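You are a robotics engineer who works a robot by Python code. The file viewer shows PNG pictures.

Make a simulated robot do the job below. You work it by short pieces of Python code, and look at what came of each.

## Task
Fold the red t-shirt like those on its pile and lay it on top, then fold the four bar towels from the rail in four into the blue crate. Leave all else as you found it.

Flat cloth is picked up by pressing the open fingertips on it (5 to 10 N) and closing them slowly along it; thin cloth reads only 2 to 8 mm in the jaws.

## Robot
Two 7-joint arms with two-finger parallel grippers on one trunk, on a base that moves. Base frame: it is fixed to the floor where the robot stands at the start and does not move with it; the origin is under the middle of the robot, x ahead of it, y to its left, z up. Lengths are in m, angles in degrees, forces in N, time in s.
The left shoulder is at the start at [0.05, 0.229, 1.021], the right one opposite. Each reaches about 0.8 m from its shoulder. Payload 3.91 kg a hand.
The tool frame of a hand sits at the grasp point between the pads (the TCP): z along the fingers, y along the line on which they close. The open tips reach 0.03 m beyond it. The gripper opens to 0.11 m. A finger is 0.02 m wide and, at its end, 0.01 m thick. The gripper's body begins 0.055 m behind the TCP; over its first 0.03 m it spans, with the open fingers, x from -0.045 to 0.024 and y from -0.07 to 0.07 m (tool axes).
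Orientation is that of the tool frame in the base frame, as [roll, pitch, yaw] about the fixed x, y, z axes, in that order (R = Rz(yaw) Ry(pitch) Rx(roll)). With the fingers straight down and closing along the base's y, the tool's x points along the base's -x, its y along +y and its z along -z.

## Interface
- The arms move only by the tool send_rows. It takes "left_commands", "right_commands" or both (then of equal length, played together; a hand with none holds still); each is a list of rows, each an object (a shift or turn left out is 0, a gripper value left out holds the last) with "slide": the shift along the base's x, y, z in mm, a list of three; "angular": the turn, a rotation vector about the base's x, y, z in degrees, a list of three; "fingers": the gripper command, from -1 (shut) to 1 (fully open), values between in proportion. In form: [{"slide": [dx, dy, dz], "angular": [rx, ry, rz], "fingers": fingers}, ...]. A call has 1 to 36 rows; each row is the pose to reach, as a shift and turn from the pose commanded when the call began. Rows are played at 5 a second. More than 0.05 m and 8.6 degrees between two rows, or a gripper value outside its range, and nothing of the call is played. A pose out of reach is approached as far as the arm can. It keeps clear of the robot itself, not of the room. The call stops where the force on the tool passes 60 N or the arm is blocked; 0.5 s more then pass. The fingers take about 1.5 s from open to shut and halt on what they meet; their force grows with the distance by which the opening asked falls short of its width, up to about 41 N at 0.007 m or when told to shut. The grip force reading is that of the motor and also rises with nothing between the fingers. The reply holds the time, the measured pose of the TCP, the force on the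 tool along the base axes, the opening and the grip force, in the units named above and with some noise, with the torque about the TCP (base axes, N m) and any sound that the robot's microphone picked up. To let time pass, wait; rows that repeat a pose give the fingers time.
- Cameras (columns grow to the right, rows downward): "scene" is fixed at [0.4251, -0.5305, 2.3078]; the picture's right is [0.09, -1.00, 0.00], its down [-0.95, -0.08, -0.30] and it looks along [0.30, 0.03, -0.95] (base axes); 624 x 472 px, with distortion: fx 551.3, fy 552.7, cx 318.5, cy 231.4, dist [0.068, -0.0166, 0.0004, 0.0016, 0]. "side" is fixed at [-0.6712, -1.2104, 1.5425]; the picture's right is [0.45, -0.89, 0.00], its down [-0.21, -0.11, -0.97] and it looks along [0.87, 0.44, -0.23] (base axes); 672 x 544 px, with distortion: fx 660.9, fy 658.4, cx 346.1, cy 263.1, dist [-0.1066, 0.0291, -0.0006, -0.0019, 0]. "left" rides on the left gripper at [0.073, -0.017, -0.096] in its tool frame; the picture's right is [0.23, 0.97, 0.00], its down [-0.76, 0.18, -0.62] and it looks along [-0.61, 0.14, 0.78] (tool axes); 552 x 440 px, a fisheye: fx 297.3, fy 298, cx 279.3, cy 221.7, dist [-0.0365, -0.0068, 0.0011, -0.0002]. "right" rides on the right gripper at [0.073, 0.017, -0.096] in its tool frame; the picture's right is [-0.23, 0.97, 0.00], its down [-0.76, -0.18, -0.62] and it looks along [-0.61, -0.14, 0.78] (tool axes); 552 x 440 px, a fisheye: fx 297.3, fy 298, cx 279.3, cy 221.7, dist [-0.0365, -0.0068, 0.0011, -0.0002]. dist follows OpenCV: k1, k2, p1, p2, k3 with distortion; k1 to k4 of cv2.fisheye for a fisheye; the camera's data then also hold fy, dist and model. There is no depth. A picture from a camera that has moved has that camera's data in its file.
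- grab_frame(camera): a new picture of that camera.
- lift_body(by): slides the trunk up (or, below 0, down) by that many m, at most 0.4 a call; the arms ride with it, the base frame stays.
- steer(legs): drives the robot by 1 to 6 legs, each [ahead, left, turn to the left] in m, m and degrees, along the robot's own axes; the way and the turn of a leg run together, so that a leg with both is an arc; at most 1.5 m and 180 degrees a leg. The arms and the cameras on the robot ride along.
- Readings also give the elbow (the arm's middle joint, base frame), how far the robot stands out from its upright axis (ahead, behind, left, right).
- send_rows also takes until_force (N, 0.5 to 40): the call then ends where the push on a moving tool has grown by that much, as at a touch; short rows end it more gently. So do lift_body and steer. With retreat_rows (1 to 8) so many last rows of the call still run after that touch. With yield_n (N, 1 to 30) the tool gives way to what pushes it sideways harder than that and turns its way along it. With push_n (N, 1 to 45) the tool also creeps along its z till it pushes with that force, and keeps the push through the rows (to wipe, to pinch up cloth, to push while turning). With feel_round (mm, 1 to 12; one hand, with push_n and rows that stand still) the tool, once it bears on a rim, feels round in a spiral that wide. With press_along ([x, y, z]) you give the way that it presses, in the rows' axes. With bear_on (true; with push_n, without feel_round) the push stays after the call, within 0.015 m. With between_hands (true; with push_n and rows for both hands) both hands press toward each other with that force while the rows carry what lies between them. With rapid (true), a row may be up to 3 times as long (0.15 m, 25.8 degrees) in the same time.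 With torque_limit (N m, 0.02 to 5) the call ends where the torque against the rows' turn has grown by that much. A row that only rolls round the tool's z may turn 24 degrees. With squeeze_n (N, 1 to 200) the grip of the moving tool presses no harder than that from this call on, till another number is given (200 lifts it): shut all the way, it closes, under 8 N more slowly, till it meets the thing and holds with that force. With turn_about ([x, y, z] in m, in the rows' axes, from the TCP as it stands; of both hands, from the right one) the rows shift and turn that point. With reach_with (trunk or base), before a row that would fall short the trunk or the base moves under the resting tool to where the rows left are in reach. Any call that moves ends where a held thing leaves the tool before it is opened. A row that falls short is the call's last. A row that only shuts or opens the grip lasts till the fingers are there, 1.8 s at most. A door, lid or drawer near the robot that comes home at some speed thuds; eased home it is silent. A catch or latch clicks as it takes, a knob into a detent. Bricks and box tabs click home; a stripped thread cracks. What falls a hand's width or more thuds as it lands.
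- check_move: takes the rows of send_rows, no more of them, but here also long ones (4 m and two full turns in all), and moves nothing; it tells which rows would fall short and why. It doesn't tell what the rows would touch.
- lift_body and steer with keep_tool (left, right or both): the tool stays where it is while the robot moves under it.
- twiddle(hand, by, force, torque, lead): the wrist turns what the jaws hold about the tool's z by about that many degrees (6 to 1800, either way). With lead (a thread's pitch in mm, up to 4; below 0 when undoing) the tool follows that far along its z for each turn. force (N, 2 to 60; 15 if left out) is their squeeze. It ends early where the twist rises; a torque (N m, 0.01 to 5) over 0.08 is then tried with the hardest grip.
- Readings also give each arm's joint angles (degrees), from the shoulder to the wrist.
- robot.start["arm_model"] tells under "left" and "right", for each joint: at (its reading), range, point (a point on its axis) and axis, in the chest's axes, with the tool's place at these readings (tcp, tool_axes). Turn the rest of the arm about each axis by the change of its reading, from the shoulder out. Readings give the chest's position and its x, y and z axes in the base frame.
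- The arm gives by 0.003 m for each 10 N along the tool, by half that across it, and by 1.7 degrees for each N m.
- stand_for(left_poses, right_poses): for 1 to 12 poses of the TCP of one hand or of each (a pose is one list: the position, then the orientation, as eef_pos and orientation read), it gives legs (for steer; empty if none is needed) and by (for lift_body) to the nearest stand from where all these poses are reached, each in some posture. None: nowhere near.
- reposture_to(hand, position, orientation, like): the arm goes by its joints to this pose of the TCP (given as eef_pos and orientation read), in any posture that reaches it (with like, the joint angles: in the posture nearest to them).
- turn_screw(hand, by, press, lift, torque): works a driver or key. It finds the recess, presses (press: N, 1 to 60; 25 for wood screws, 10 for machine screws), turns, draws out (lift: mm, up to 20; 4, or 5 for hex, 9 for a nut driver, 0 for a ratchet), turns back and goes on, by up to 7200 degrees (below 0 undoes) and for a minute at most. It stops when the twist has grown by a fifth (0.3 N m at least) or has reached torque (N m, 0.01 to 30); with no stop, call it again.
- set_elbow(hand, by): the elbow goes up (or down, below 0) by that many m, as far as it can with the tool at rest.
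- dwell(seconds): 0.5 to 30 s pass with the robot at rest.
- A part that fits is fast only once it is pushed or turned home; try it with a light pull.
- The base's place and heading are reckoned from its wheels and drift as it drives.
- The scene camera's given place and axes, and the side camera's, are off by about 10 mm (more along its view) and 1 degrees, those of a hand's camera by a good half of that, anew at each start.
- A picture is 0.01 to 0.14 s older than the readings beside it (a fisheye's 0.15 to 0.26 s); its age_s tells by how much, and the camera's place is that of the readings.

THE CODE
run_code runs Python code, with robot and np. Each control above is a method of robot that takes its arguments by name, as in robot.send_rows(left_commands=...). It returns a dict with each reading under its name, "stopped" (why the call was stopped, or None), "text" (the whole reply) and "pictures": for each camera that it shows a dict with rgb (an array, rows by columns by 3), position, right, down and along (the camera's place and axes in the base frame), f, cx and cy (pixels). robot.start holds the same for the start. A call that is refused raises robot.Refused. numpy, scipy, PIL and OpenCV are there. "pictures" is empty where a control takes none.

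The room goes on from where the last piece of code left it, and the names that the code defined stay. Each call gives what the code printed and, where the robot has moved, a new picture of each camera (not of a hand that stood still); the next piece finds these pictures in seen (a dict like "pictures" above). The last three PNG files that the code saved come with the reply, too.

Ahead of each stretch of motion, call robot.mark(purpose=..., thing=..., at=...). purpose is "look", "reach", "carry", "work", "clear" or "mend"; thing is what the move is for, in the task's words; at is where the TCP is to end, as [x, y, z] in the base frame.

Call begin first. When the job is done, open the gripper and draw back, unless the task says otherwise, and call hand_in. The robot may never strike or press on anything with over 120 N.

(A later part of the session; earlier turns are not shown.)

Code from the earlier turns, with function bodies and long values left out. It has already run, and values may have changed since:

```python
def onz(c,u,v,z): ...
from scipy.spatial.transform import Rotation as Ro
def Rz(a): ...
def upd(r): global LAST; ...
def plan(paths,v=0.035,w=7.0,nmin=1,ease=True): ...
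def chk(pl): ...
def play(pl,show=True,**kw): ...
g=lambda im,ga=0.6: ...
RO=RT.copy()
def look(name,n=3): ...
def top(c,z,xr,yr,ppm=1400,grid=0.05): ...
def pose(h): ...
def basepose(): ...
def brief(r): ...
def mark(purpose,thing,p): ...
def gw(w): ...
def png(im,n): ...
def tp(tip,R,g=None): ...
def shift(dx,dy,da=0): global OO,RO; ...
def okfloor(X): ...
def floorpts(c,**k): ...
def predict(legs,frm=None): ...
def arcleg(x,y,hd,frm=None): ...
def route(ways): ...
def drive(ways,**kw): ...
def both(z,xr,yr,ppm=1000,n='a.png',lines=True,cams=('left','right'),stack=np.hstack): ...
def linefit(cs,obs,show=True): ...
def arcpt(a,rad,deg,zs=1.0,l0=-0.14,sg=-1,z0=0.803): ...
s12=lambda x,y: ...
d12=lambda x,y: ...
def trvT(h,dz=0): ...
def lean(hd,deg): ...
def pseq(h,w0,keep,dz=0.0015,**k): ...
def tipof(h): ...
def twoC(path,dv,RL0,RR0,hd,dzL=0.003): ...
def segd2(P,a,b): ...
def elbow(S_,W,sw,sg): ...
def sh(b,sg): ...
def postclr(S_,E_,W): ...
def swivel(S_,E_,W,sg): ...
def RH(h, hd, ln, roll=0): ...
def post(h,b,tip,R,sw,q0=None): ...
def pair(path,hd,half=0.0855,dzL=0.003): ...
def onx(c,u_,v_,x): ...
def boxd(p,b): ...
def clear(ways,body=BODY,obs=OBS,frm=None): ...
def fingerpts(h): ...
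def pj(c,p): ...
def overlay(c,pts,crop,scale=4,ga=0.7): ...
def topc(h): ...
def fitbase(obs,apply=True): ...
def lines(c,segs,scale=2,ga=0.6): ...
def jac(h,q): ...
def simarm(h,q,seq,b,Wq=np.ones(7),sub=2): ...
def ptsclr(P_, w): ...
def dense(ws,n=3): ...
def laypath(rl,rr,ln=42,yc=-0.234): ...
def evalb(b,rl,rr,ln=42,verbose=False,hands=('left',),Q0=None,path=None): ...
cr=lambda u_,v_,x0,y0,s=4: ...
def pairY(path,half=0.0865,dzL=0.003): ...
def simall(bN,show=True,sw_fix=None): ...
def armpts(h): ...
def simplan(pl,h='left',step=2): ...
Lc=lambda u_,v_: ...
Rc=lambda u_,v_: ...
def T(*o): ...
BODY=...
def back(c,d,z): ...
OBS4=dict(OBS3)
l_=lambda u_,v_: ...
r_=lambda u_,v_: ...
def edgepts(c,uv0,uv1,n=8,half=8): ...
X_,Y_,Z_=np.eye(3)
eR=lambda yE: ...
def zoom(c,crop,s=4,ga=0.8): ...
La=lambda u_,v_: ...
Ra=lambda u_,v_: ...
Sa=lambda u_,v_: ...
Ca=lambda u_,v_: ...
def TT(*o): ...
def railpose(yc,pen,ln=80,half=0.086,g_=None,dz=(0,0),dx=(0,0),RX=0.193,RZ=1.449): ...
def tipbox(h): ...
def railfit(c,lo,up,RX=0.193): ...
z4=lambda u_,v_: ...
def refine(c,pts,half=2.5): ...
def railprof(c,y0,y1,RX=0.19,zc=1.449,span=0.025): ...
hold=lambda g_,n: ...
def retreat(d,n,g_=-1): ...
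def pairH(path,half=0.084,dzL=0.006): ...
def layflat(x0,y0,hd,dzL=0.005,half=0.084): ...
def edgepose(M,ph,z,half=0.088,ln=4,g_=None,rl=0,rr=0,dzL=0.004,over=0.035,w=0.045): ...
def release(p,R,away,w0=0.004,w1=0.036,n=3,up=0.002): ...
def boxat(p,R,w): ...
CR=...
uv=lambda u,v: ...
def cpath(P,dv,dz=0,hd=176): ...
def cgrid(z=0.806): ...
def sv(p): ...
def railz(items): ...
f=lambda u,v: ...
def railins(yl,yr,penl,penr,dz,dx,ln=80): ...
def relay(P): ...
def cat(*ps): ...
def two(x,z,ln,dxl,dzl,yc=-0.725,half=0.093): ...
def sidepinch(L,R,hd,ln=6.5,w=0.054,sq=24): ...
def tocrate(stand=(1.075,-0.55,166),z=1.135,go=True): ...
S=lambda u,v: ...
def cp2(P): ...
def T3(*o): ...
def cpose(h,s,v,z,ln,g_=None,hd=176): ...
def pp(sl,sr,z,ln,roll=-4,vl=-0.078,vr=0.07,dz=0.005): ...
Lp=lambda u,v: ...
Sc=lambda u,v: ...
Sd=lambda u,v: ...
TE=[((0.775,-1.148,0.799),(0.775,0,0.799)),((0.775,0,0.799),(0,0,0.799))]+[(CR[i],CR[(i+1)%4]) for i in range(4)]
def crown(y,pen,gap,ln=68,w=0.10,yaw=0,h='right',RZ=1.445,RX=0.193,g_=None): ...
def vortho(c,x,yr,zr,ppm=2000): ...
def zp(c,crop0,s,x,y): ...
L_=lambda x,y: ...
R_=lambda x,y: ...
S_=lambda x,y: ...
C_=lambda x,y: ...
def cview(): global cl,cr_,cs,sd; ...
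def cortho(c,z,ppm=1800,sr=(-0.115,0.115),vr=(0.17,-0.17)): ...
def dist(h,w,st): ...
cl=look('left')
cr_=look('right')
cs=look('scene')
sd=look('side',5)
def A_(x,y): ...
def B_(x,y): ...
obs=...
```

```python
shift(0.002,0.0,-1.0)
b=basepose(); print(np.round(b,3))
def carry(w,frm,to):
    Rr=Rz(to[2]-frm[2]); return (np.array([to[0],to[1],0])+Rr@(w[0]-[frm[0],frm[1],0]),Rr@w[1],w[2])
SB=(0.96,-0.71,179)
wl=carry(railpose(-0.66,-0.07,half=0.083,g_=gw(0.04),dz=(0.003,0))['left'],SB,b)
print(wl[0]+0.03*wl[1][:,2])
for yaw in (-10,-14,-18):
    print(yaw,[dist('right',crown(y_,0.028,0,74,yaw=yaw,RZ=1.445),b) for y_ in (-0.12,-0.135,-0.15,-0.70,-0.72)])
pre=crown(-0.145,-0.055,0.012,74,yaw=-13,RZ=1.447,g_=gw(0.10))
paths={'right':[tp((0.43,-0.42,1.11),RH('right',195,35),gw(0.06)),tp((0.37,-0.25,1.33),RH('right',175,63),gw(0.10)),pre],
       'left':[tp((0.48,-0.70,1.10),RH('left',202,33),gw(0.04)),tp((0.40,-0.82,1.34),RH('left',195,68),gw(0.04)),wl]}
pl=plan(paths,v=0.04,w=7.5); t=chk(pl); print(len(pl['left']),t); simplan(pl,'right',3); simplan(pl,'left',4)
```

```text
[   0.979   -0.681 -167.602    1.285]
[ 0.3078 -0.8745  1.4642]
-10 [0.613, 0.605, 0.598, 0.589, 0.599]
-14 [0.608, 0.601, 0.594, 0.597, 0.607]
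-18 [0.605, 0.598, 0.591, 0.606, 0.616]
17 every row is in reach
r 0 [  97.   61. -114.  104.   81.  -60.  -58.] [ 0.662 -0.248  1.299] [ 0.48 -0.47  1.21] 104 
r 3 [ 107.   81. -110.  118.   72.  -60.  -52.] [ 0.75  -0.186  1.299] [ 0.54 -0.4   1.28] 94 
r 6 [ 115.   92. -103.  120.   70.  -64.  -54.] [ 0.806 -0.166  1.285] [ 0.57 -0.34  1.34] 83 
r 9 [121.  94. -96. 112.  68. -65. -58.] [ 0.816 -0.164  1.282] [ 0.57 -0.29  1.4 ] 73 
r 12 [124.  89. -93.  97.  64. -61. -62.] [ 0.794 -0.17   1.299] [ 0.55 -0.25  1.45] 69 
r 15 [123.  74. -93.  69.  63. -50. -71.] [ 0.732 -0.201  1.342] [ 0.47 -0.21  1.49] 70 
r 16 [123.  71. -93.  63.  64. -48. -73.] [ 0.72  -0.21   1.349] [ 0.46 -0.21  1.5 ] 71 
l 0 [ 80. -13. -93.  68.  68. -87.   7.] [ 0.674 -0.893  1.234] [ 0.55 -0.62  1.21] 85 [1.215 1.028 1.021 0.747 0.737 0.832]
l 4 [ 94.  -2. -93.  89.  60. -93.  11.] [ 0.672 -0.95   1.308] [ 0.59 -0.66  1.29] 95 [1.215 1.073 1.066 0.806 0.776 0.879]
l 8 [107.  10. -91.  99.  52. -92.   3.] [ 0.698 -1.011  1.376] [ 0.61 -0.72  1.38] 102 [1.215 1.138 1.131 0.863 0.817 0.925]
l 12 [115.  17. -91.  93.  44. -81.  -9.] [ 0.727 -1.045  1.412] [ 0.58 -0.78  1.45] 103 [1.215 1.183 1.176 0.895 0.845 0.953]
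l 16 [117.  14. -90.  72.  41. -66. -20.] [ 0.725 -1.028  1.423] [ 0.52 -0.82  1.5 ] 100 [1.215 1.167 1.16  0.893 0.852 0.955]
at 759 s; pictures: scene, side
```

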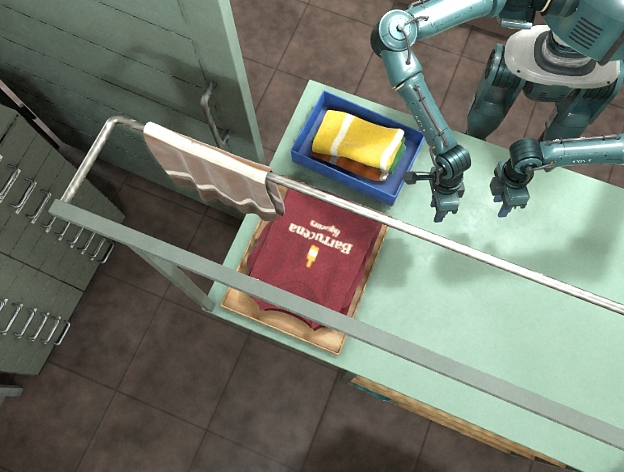

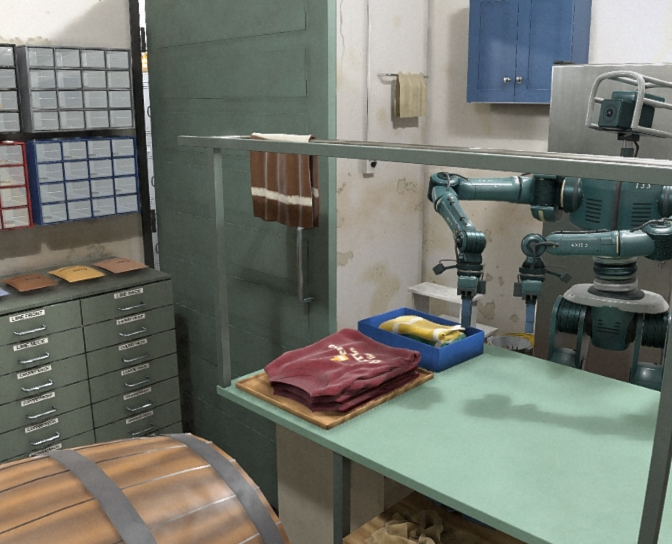

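```python
LN,YW=79,-12
print([dist('right',crown(y_,0.026,0,LN,yaw=YW,RZ=1.445),b) for y_ in (-0.12,-0.135,-0.15,-0.70,-0.72)])
pre=crown(-0.135,-0.05,0.012,LN,yaw=YW,RZ=1.447,g_=gw(0.10))
paths={'right':[tp((0.41,-0.42,1.11),RH('right',195,36),gw(0.06)),tp((0.33,-0.25,1.33),RH('right',175,66),gw(0.10)),pre],
       'left':[tp((0.46,-0.70,1.11),RH('left',202,35),gw(0.04)),tp((0.38,-0.82,1.34),RH('left',195,68),gw(0.04)),wl]}
pl=plan(paths,v=0.04,w=7.5); t=chk(pl); print(len(pl['left']),t)
if t.startswith('every'):
    r=play(pl)
    cl=look('left');cr_=look('right'); sd=look('side',4)
    png(lines(cr_,[((0.193,0.05,1.449),(0.193,-0.9,1.449))],2,0.7),'a.png')
    png(railz([(cl,-0.98,-0.92),(cr_,-0.24,-0.21),(cr_,-0.15,-0.11)]),'b.png')
    png(np.hstack([vortho(cr_,0.206,(0.1,-0.25),(1.17,1.48)),vortho(sd,0.178,(0.1,-0.25),(1.17,1.48))]),'c.png')
```

```text
[0.604, 0.596, 0.589, 0.587, 0.596]
17 every row is in reach
t=762.8 stop=None
 l T[ 0.3367 -0.8679  1.4725] rpyT[100.   -0.2 -76.5] F[ 0.7  0.  -1.7] w=0.0396 gf=0.1 elbT[ 0.72 -1.03  1.42] q[117, 14, -89, 71, 41, -66, -21]
 r T[ 0.2751 -0.1518  1.4392] rpyT[-100.9   -2.2   78.3] F[ 2.5  0.8 -2.4] w=0.0999 gf=0.0 elbT[ 0.73 -0.2   1.34] q[121, 73, -94, 63, 65, -40, -73]
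 baseT [   0.979   -0.681 -167.602    1.285] out [0.7, 0.3, 0.34, 0.72]
 left joints allow a turn about the tool's z of: [170.0, -250.0] | right joints allow a turn about the tool's z of: [250.0, -100.0] | stops so far: 3
[ 0.4533 -0.9174  1.4723] [(1.4256, 5.9), (1.4288, 7.1), (1.4324, 11.3), (1.4348, 2.6), (1.4438, 8.1), (1.4462, 2.0), (1.4526, 15.3), (1.4562, 7.9), (1.4598, 16.5), (1.4674, 13.4), (1.471, 16.2)]
[ 0.3773 -0.1     1.4485] [(1.4384, 10.5), (1.4472, 16.5), (1.455, 11.2), (1.465, 6.0), (1.4688, 8.0)]
[ 0.3773 -0.1     1.4485] [(1.4566, 6.1), (1.4592, 8.6), (1.4614, 19.4), (1.464, 2.2), (1.467, 18.0), (1.4728, 2.9)]
at 763 s; pictures: scene, right, left, side, a.png, b.png, c.png
```

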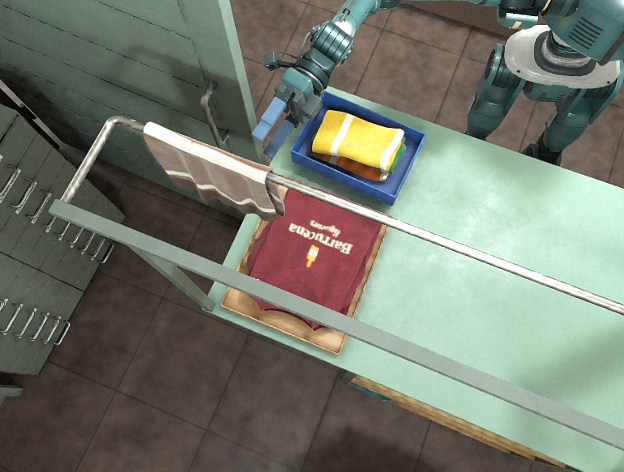

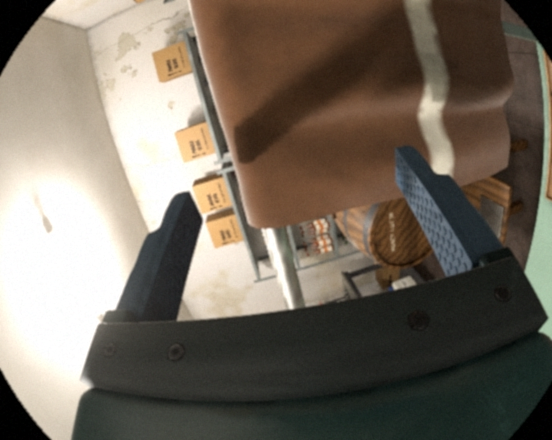

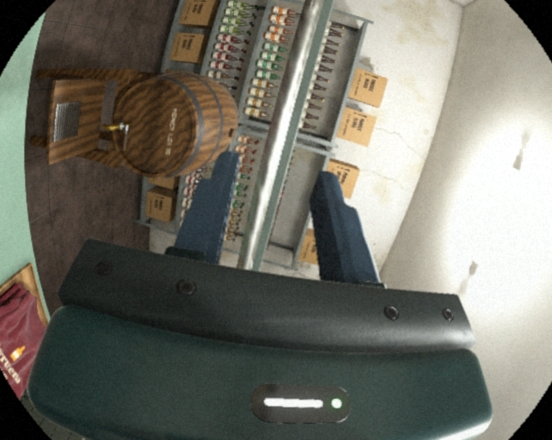

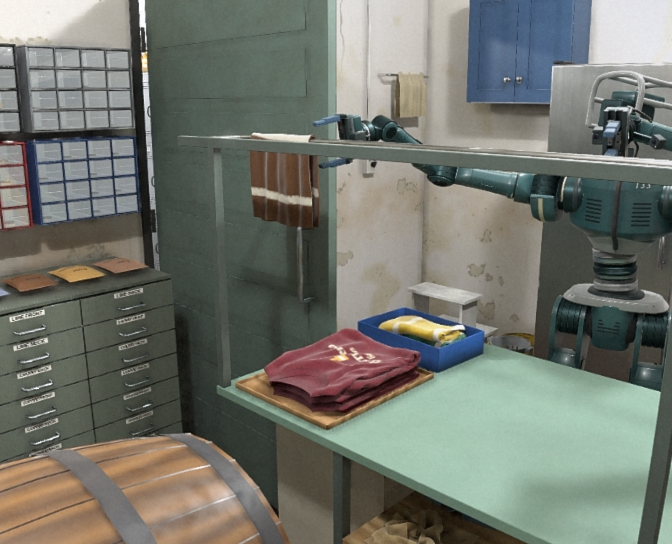

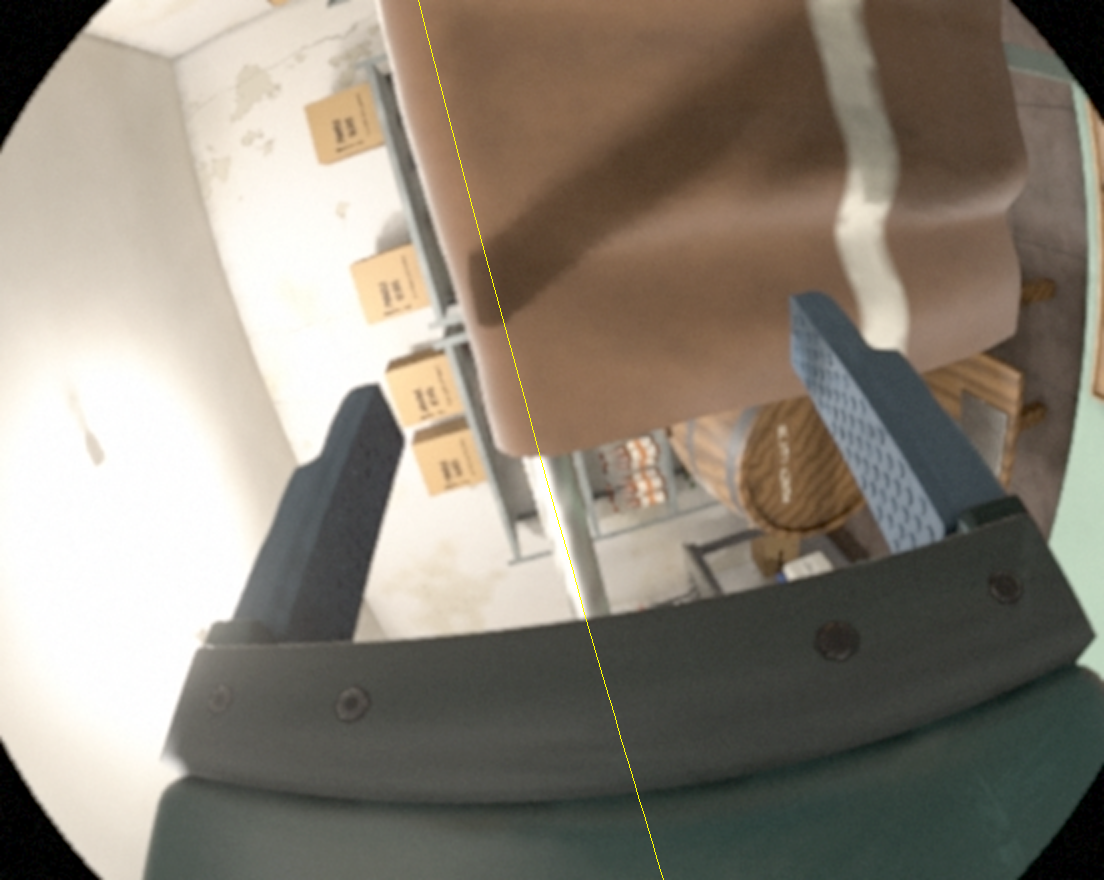

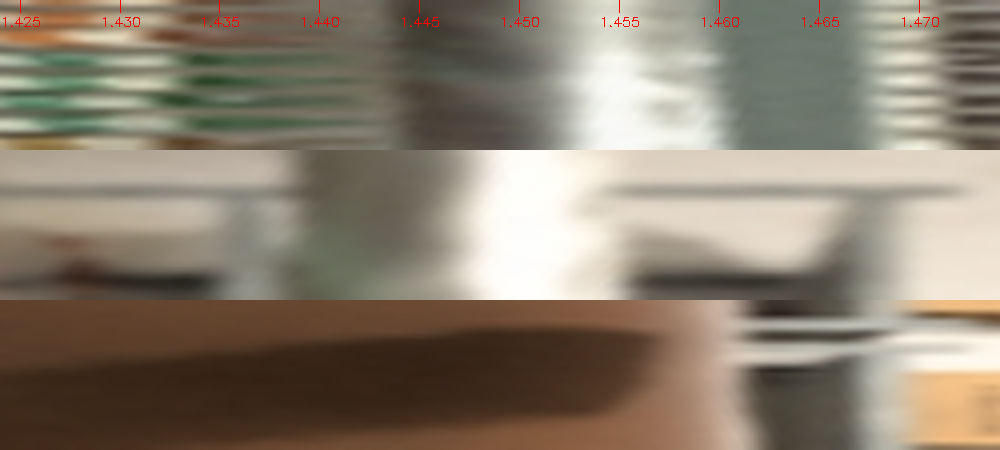

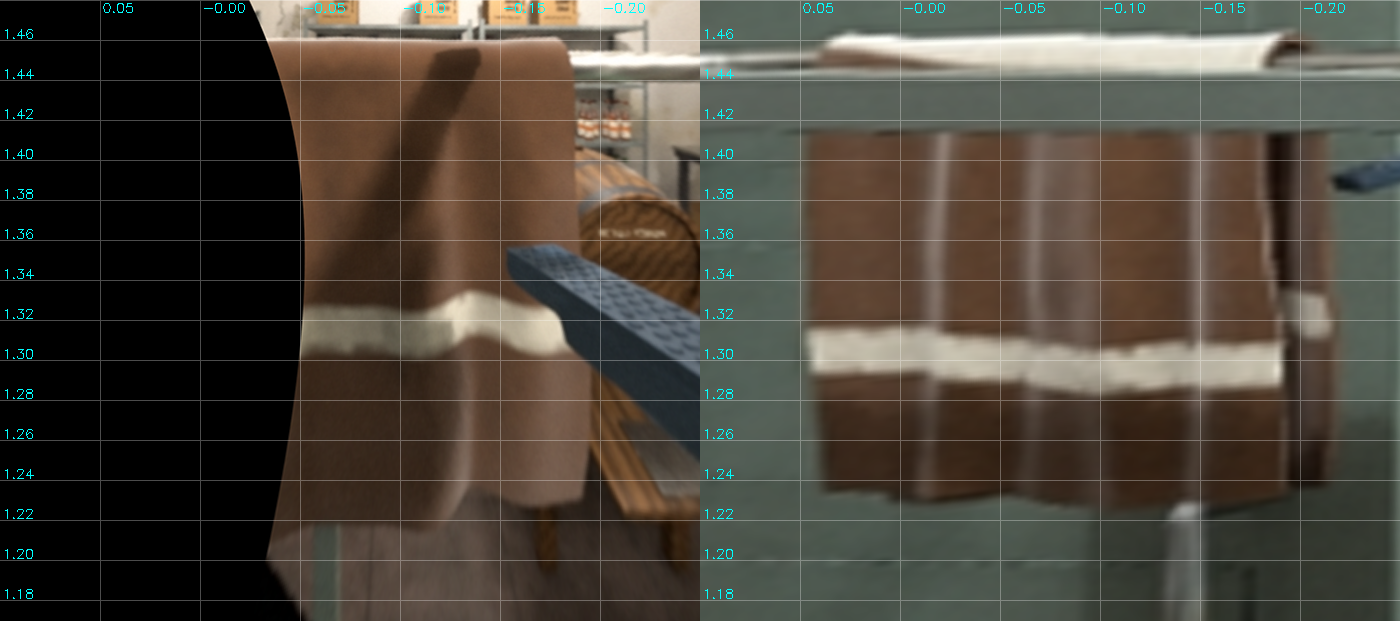

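```python
mark('work','brown bar towel',crown(-0.71,0.015,0,LN)[0])
pl=plan({'right':[crown(-0.137,0.002,0.008,LN,yaw=YW,RZ=1.447),crown(-0.139,0.028,0.003,LN,yaw=YW,RZ=1.447)]},v=0.018); t=chk(pl); print(t)
NP=np.array([-np.cos(np.radians(LN)),0,np.sin(np.radians(LN))])
if t.startswith('every'):
  r=play(pl)
  if not r['stopped']:
    p,R=pose('right')
    ds=np.cumsum([0,0,0,0,0,0.003,0.008,0.014,0.02]+[0.024]*8+[0.018,0.011,0.004])
    r=play({'right':[(p-Y_*d,R,None) for d in ds]},push_n=2.5,press_along=[float(x) for x in RO@(-NP)])
    p2,_=pose('right'); print('crept',(p2-p)@NP,(p2-p)@np.cross(Y_,NP),ds[-1])
cr_=look('right'); sd=look('side',4); cs=look('scene')
png(vortho(sd,0.178,(-0.15,-0.55),(1.17,1.48),2200),'b.png'); png(zoom(cs,(230,120,470,300),4),'a.png')
```

```text
every row is in reach
t=764.4 stop=None
 l T[ 0.3367 -0.8677  1.4724] rpyT[100.   -0.2 -76.5] F[ 0.6  0.1 -1.9] w=0.0396 gf=0.1 elbT[ 0.72 -1.03  1.42] q[117, 14, -89, 71, 41, -66, -21]
 r T[ 0.2013 -0.1396  1.4119] rpyT[-100.7   -2.2   78.3] F[ 2.9  0.9 -2.4] w=0.0999 gf=0.0 elbT[ 0.66 -0.26  1.35] q[110, 56, -89, 32, 83, -30, -95]
 baseT [   0.979   -0.681 -167.602    1.285] out [0.7, 0.3, 0.34, 0.74]
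 right joints allow a turn about the tool's z of: [270.0, -80.0] | stops so far: 3
t=769.0 stop=None
 l T[ 0.3374 -0.8676  1.4726] rpyT[100.   -0.2 -76.5] F[ 1.  -0.2 -2. ] w=0.0396 gf=0.1 elbT[ 0.72 -1.03  1.42] q[117, 14, -89, 71, 41, -66, -21]
 r T[ 0.2036 -0.4075  1.408 ] rpyT[-100.3   -1.9   77.8] F[2.5 3.  2.9] w=0.1005 gf=2.1 elbT[ 0.63 -0.3   1.35] q[108, 49, -90, 71, 33, -55, -31]
 baseT [   0.98    -0.681 -167.602    1.285] out [0.74, 0.3, 0.34, 0.51]
 right joints allow a turn about the tool's z of: [360.0, -160.0] | stops so far: 3
crept -0.004272585666845162 0.0015412598006907775 0.26999999999999996
at 769 s; pictures: scene, right, side, b.png, a.png
```

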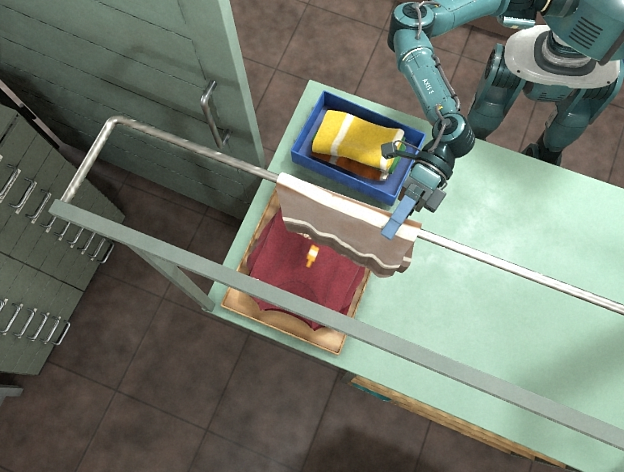

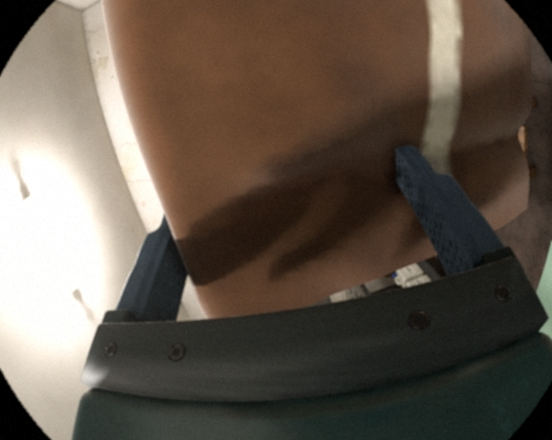

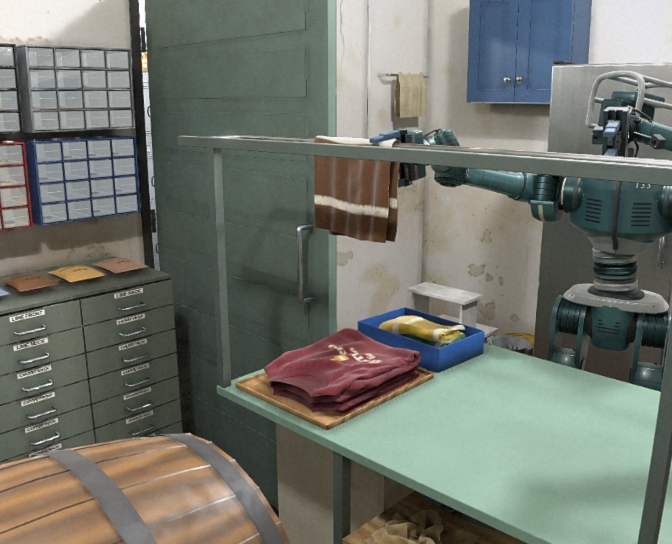

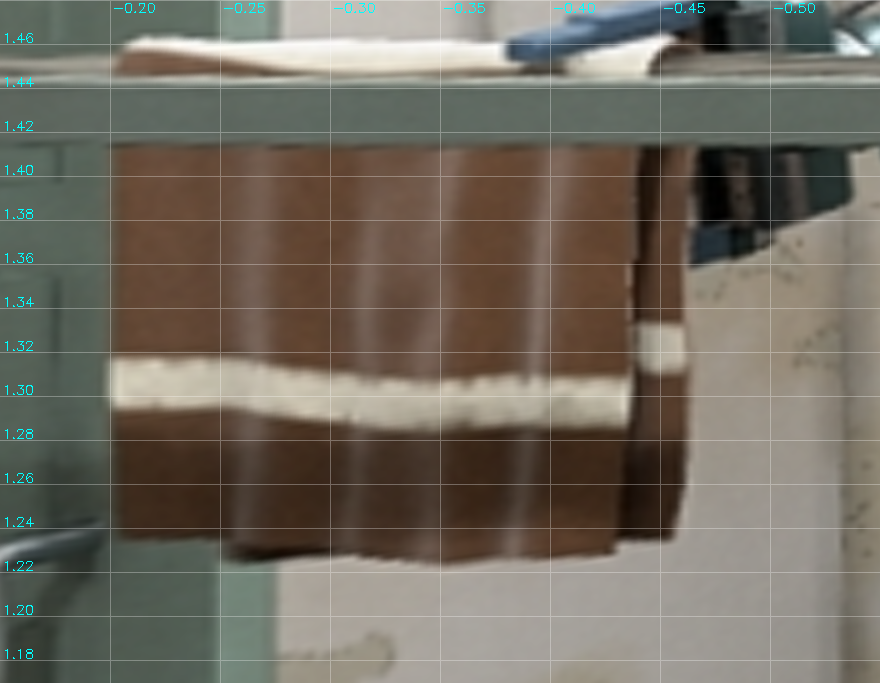

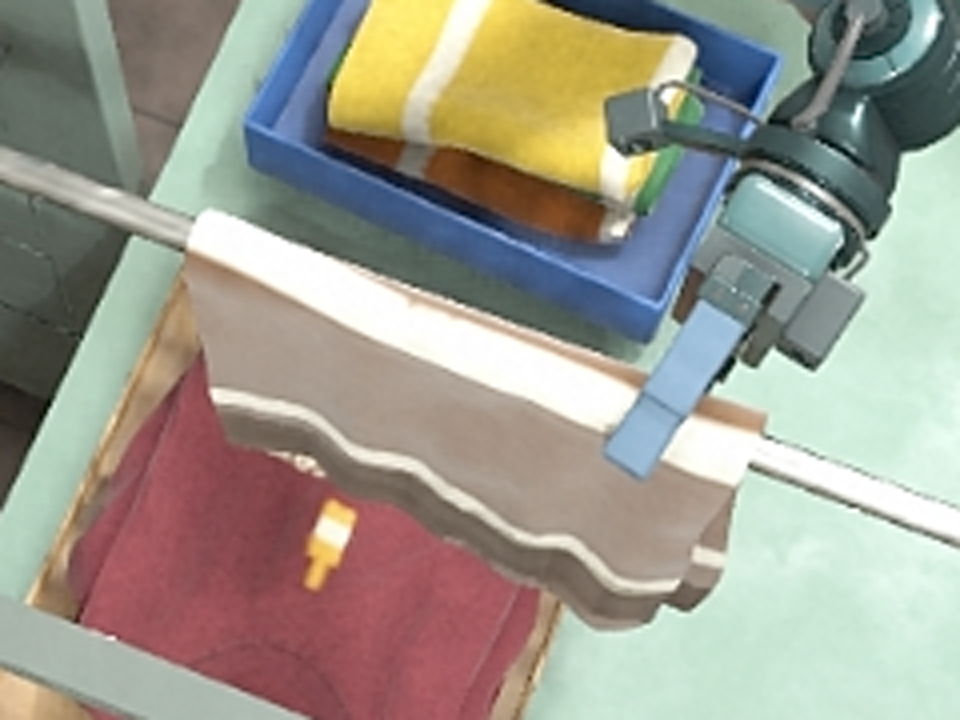

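```python
p,R=pose('right'); D=0.318; ZD=np.array([-np.sin(np.radians(LN)),0,-np.cos(np.radians(LN))])
vel=np.array([0.004,0.011,0.018]+[0.024]*9+[0.02,0.016,0.012,0.008,0.004]); ds=np.cumsum(vel)*D/vel.sum()
dr=np.clip((ds/D-0.6)/0.39,0,1)*0.012
seq={'right':[(p-Y_*d-ZD*e,Ro.from_rotvec(NP*np.radians(6*d/D)).as_matrix()@R,None) for d,e in zip(ds,dr)]}
print(dist('right',seq['right'][-1],basepose())); t=chk(seq); print(t)
if t.startswith('every'):
    r=play(seq,push_n=2,press_along=[float(x) for x in RO@(-NP)])
    p2,_=pose('right'); print('crept',(p2-p)@NP,(p2-p)@ZD)
    cr_=look('right'); cl=look('left'); sd=look('side',4); cs=look('scene')
    png(np.hstack([vortho(cl,0.208,(-0.5,-0.84),(1.17,1.48),1800),vortho(sd,0.178,(-0.5,-0.84),(1.17,1.48),1800)]),'b.png'); png(zoom(cs,(400,180,624,340),4),'a.png')
```

```text
0.578
every row is in reach
t=773.0 stop=None
 l T[ 0.3371 -0.8675  1.4725] rpyT[100.   -0.2 -76.5] F[ 0.8 -0.1 -1.8] w=0.0396 gf=0.0 elbT[ 0.72 -1.03  1.42] q[117, 14, -89, 71, 41, -66, -21]
 r T[ 0.2146 -0.7258  1.4077] rpyT[-100.4   -0.9   83.6] F[1.7 3.1 1.8] w=0.1005 gf=2.3 elbT[ 0.59 -0.52  1.37] q[104, 5, -85, 46, 25, -65, -22]
 baseT [   0.979   -0.681 -167.602    1.285] out [0.8, 0.3, 0.34, 0.3]
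 right joints allow a turn about the tool's z of: [220.0, -160.0] | stops so far: 3
crept -0.0024010274510773066 -0.010779962496644528
at 774 s; pictures: scene, right, side, b.png, a.png
```

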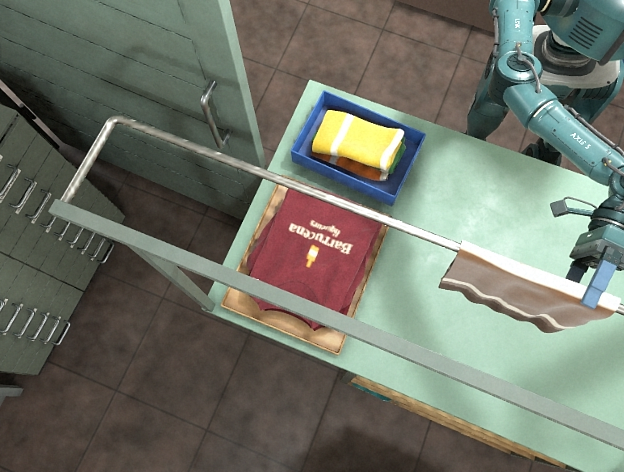

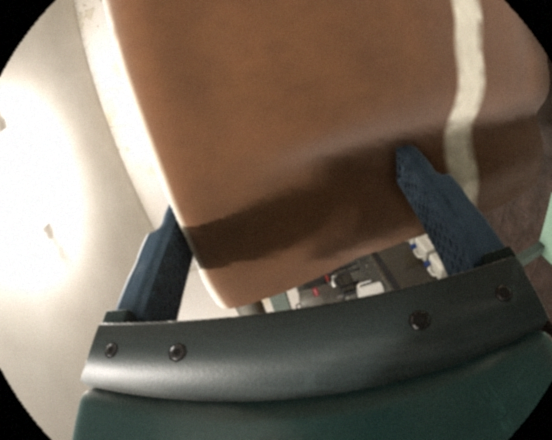

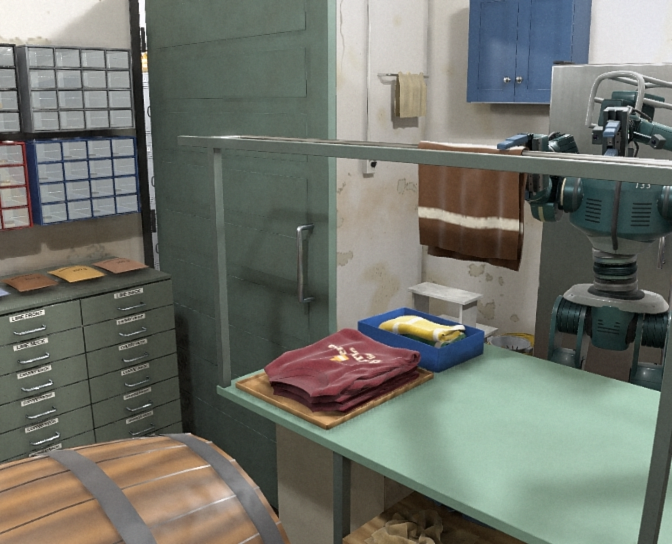

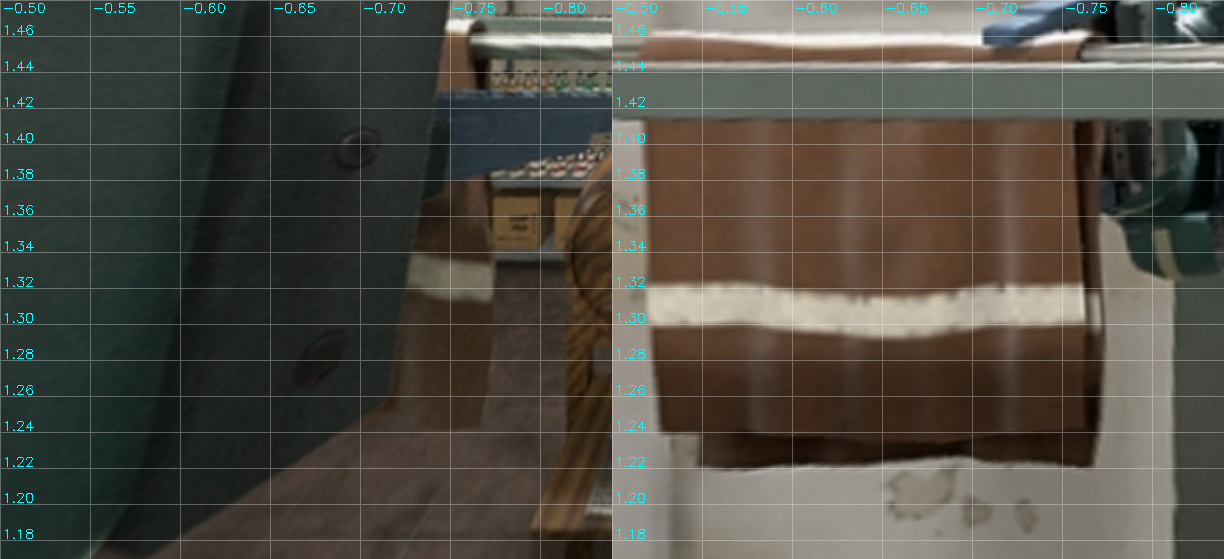

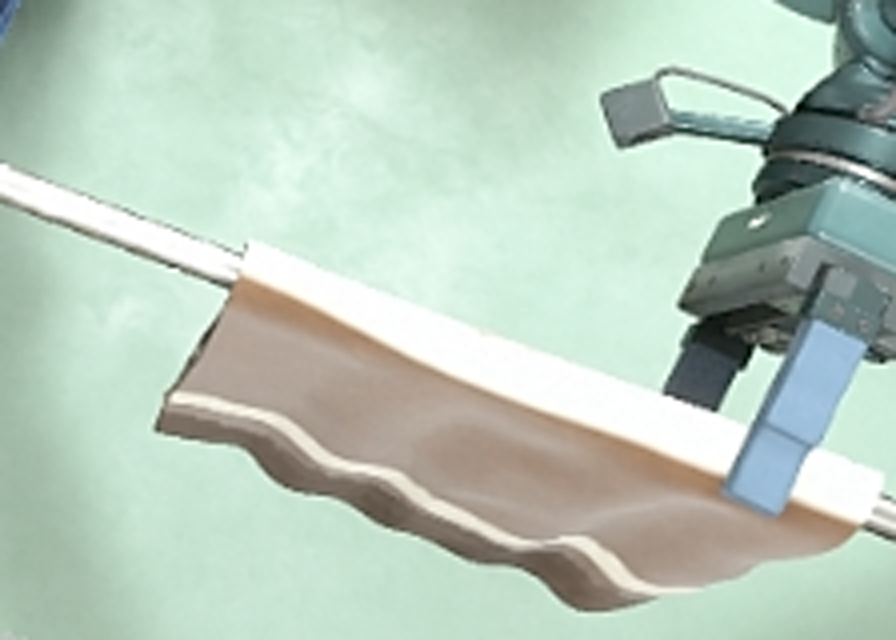

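```python
b=basepose(); SB=(b[0],b[1],178.5)
p,R=pose('right')
wr=carry(railpose(-0.648,-0.07,half=0.083,g_=gw(0.04),dz=(0,-0.002))['right'],SB,b); print(wr[0]+0.03*wr[1][:,2])
pl=plan({'right':[(p+NP*0.009-ZD*0.004,R,None),(p+NP*0.017-ZD*0.052,Ro.from_rotvec(NP*np.radians(6)).as_matrix()@R,gw(0.09)),wr]},v=0.025); t=chk(pl); print(len(pl['right']),t)
for p_,R_,g_ in pl['right']: print((p_+0.03*R_[:,2]).round(3),round(g_,2) if g_ is not None else None)
if t.startswith('every'):
    mark('reach','brown bar towel',[0.21,-0.648,1.452])
    r=play(pl)
    if not r['stopped']:
        r=upd(robot.steer(legs=[[0,0,float(178.5-(basepose()[2]%360))]])); brief(r)
    cl=look('left');cr_=look('right'); sd=look('side',4)
    png(np.hstack([g(cl['rgb'],0.8),g(cr_['rgb'],0.8)]),'a.png')
    png(railz([(cl,-0.82,-0.785),(cr_,-0.51,-0.48),(cl,-0.75,-0.71),(cr_,-0.59,-0.55)]),'b.png')
    png(np.hstack([vortho(cl,0.206,(-0.5,-0.84),(1.17,1.48),1500),vortho(cr_,0.206,(-0.5,-0.84),(1.17,1.48),1500),vortho(sd,0.178,(-0.5,-0.84),(1.17,1.48),1500)]),'c.png')
```

```text
[ 0.2552 -0.7407  1.4592]
5 every row is in reach
[ 0.189 -0.723  1.414] 0.64
[ 0.216 -0.724  1.423] 0.64
[ 0.239 -0.728  1.434] -0.27
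[ 0.252 -0.736  1.45 ] -0.27
[ 0.255 -0.741  1.459] -0.27
t=775.3 stop=stopped in row 4 (right hand): the held thing left the tool; the commanded pose is now the measured one
 l T[ 0.3365 -0.868   1.472 ] rpyT[100.   -0.2 -76.5] F[ 0.9 -0.1 -1.6] w=0.0396 gf=0.2 elbT[ 0.72 -1.03  1.42] q[117, 14, -89, 71, 41, -66, -21]
 r T[ 0.2781 -0.7321  1.4492] rpyT[-100.8   -0.1   98.7] F[ 3.1  0.9 -2.9] w=0.0405 gf=0.1 elbT[ 0.58 -0.45  1.38] q[107, 18, -79, 71, 33, -66, -28]
 baseT [   0.979   -0.681 -167.602    1.285] out [0.73, 0.3, 0.34, 0.38]
 right joints allow a turn about the tool's z of: [250.0, -170.0] | stops so far: 3 | stopped in row 4 (right hand): the held thing left the tool; the commanded pose is now the measured one
[ 0.4533 -0.9171  1.4722] [(1.4262, 6.2), (1.429, 5.6), (1.436, 4.2), (1.4384, 4.9), (1.4452, 5.0), (1.4536, 15.7), (1.4584, 7.5), (1.4612, 12.4), (1.4682, 6.3), (1.4704, 9.6), (1.4722, 6.6)]
[ 0.3558 -0.6473  1.4563] []
[ 0.4533 -0.9171  1.4722] [(1.4464, 3.4), (1.4686, 4.5)]
[ 0.3558 -0.6473  1.4563] []
at 776 s; pictures: scene, right, side, a.png, b.png, c.png
```

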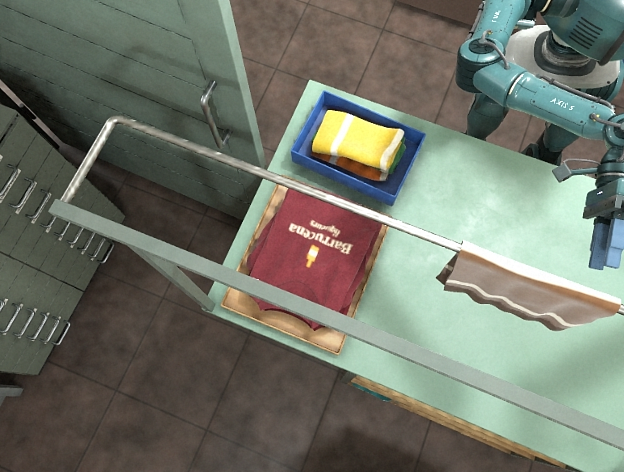

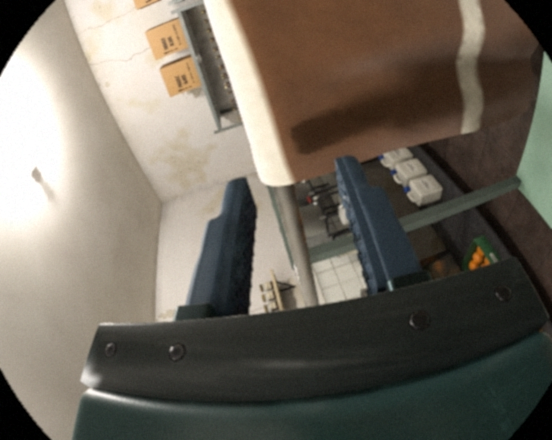

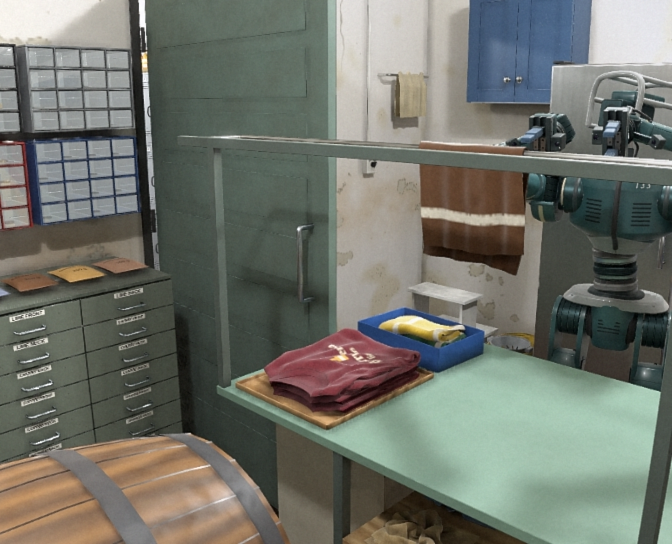

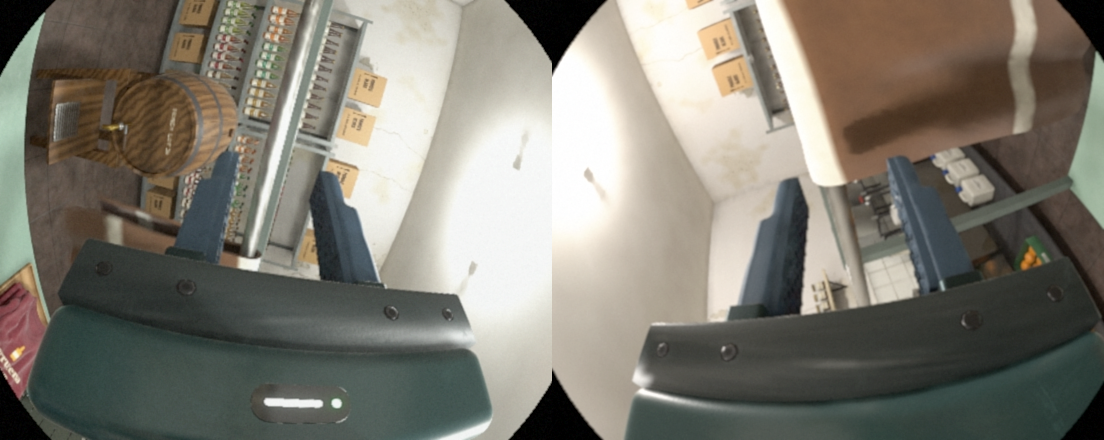

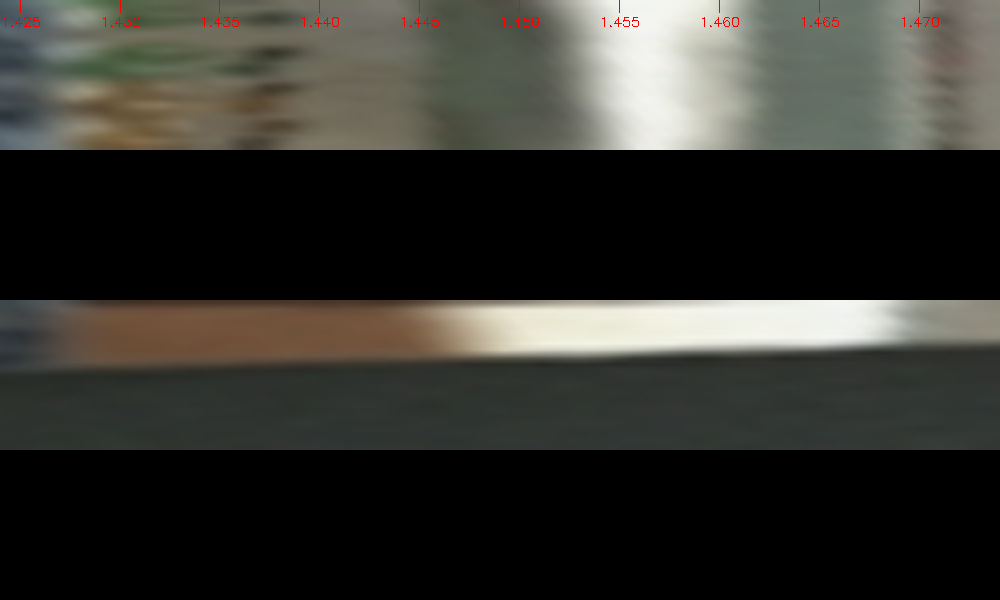

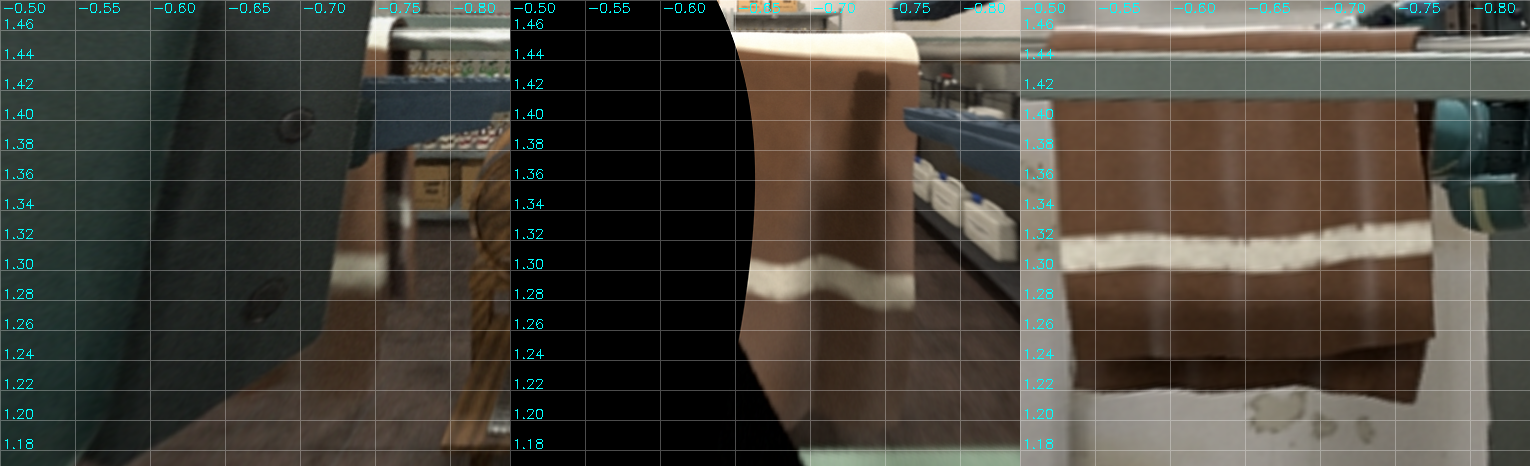

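```python
r=upd(robot.steer(legs=[[0,0,float(178.5-(basepose()[2]%360))]])); brief(r)
cl=look('left');cr_=look('right'); sd=look('side',4)
png(np.hstack([g(cl['rgb'],0.8),g(cr_['rgb'],0.8)]),'a.png')
png(railz([(cl,-0.82,-0.785),(cr_,-0.51,-0.48),(cl,-0.75,-0.71),(cr_,-0.59,-0.55)]),'b.png')
png(np.hstack([vortho(cl,0.206,(-0.5,-0.84),(1.17,1.48),1500),vortho(cr_,0.206,(-0.5,-0.84),(1.17,1.48),1500),vortho(sd,0.178,(-0.5,-0.84),(1.17,1.48),1500)]),'c.png')
print(tipof('left'),tipof('right'))
```

```text
t=777.8 stop=None
 l T[ 0.3105 -0.7084  1.4722] rpyT[100.   -0.2 -90.4] F[ 0.9 -0.6 -1.6] w=0.0396 gf=0.1 elbT[ 0.65 -0.96  1.42] q[117, 14, -89, 71, 41, -66, -21]
 r T[ 0.2864 -0.5622  1.4492] rpyT[-100.8   -0.1   84.8] F[ 2.6 -0.1 -3. ] w=0.0405 gf=0.0 elbT[ 0.65 -0.36  1.38] q[107, 18, -79, 71, 33, -66, -28]
 baseT [  0.979  -0.682 178.441   1.285] out [0.73, 0.3, 0.35, 0.38]
 stops so far: 3
[ 0.4118 -0.7842  1.4721] [(1.426, 12.3), (1.4296, 6.5), (1.4328, 11.2), (1.436, 7.5), (1.4392, 5.3), (1.4418, 5.6), (1.4448, 5.4), (1.4504, 17.4), (1.4556, 8.8), (1.458, 19.7), (1.4662, 13.1), (1.4698, 16.7), (1.4734, 4.9)]
[ 0.3822 -0.4989  1.4563] [(1.4254, 2.9), (1.428, 2.9), (1.4322, 2.1), (1.4356, 4.8), (1.4374, 3.8), (1.4438, 15.9), (1.4492, 2.0), (1.4522, 28.5), (1.4544, 8.4), (1.4634, 3.5)]
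[ 0.4118 -0.7842  1.4721] [(1.4456, 10.8), (1.4652, 28.2), (1.4672, 13.7), (1.469, 14.6)]
[ 0.3822 -0.4989  1.4563] [(1.4456, 11.9), (1.4586, 27.9), (1.4638, 2.7), (1.467, 5.1)]
[ 0.281  -0.7082  1.467 ] [ 0.2571 -0.5595  1.4436]
at 778 s; pictures: scene, right, left, side, a.png, b.png, c.png
```

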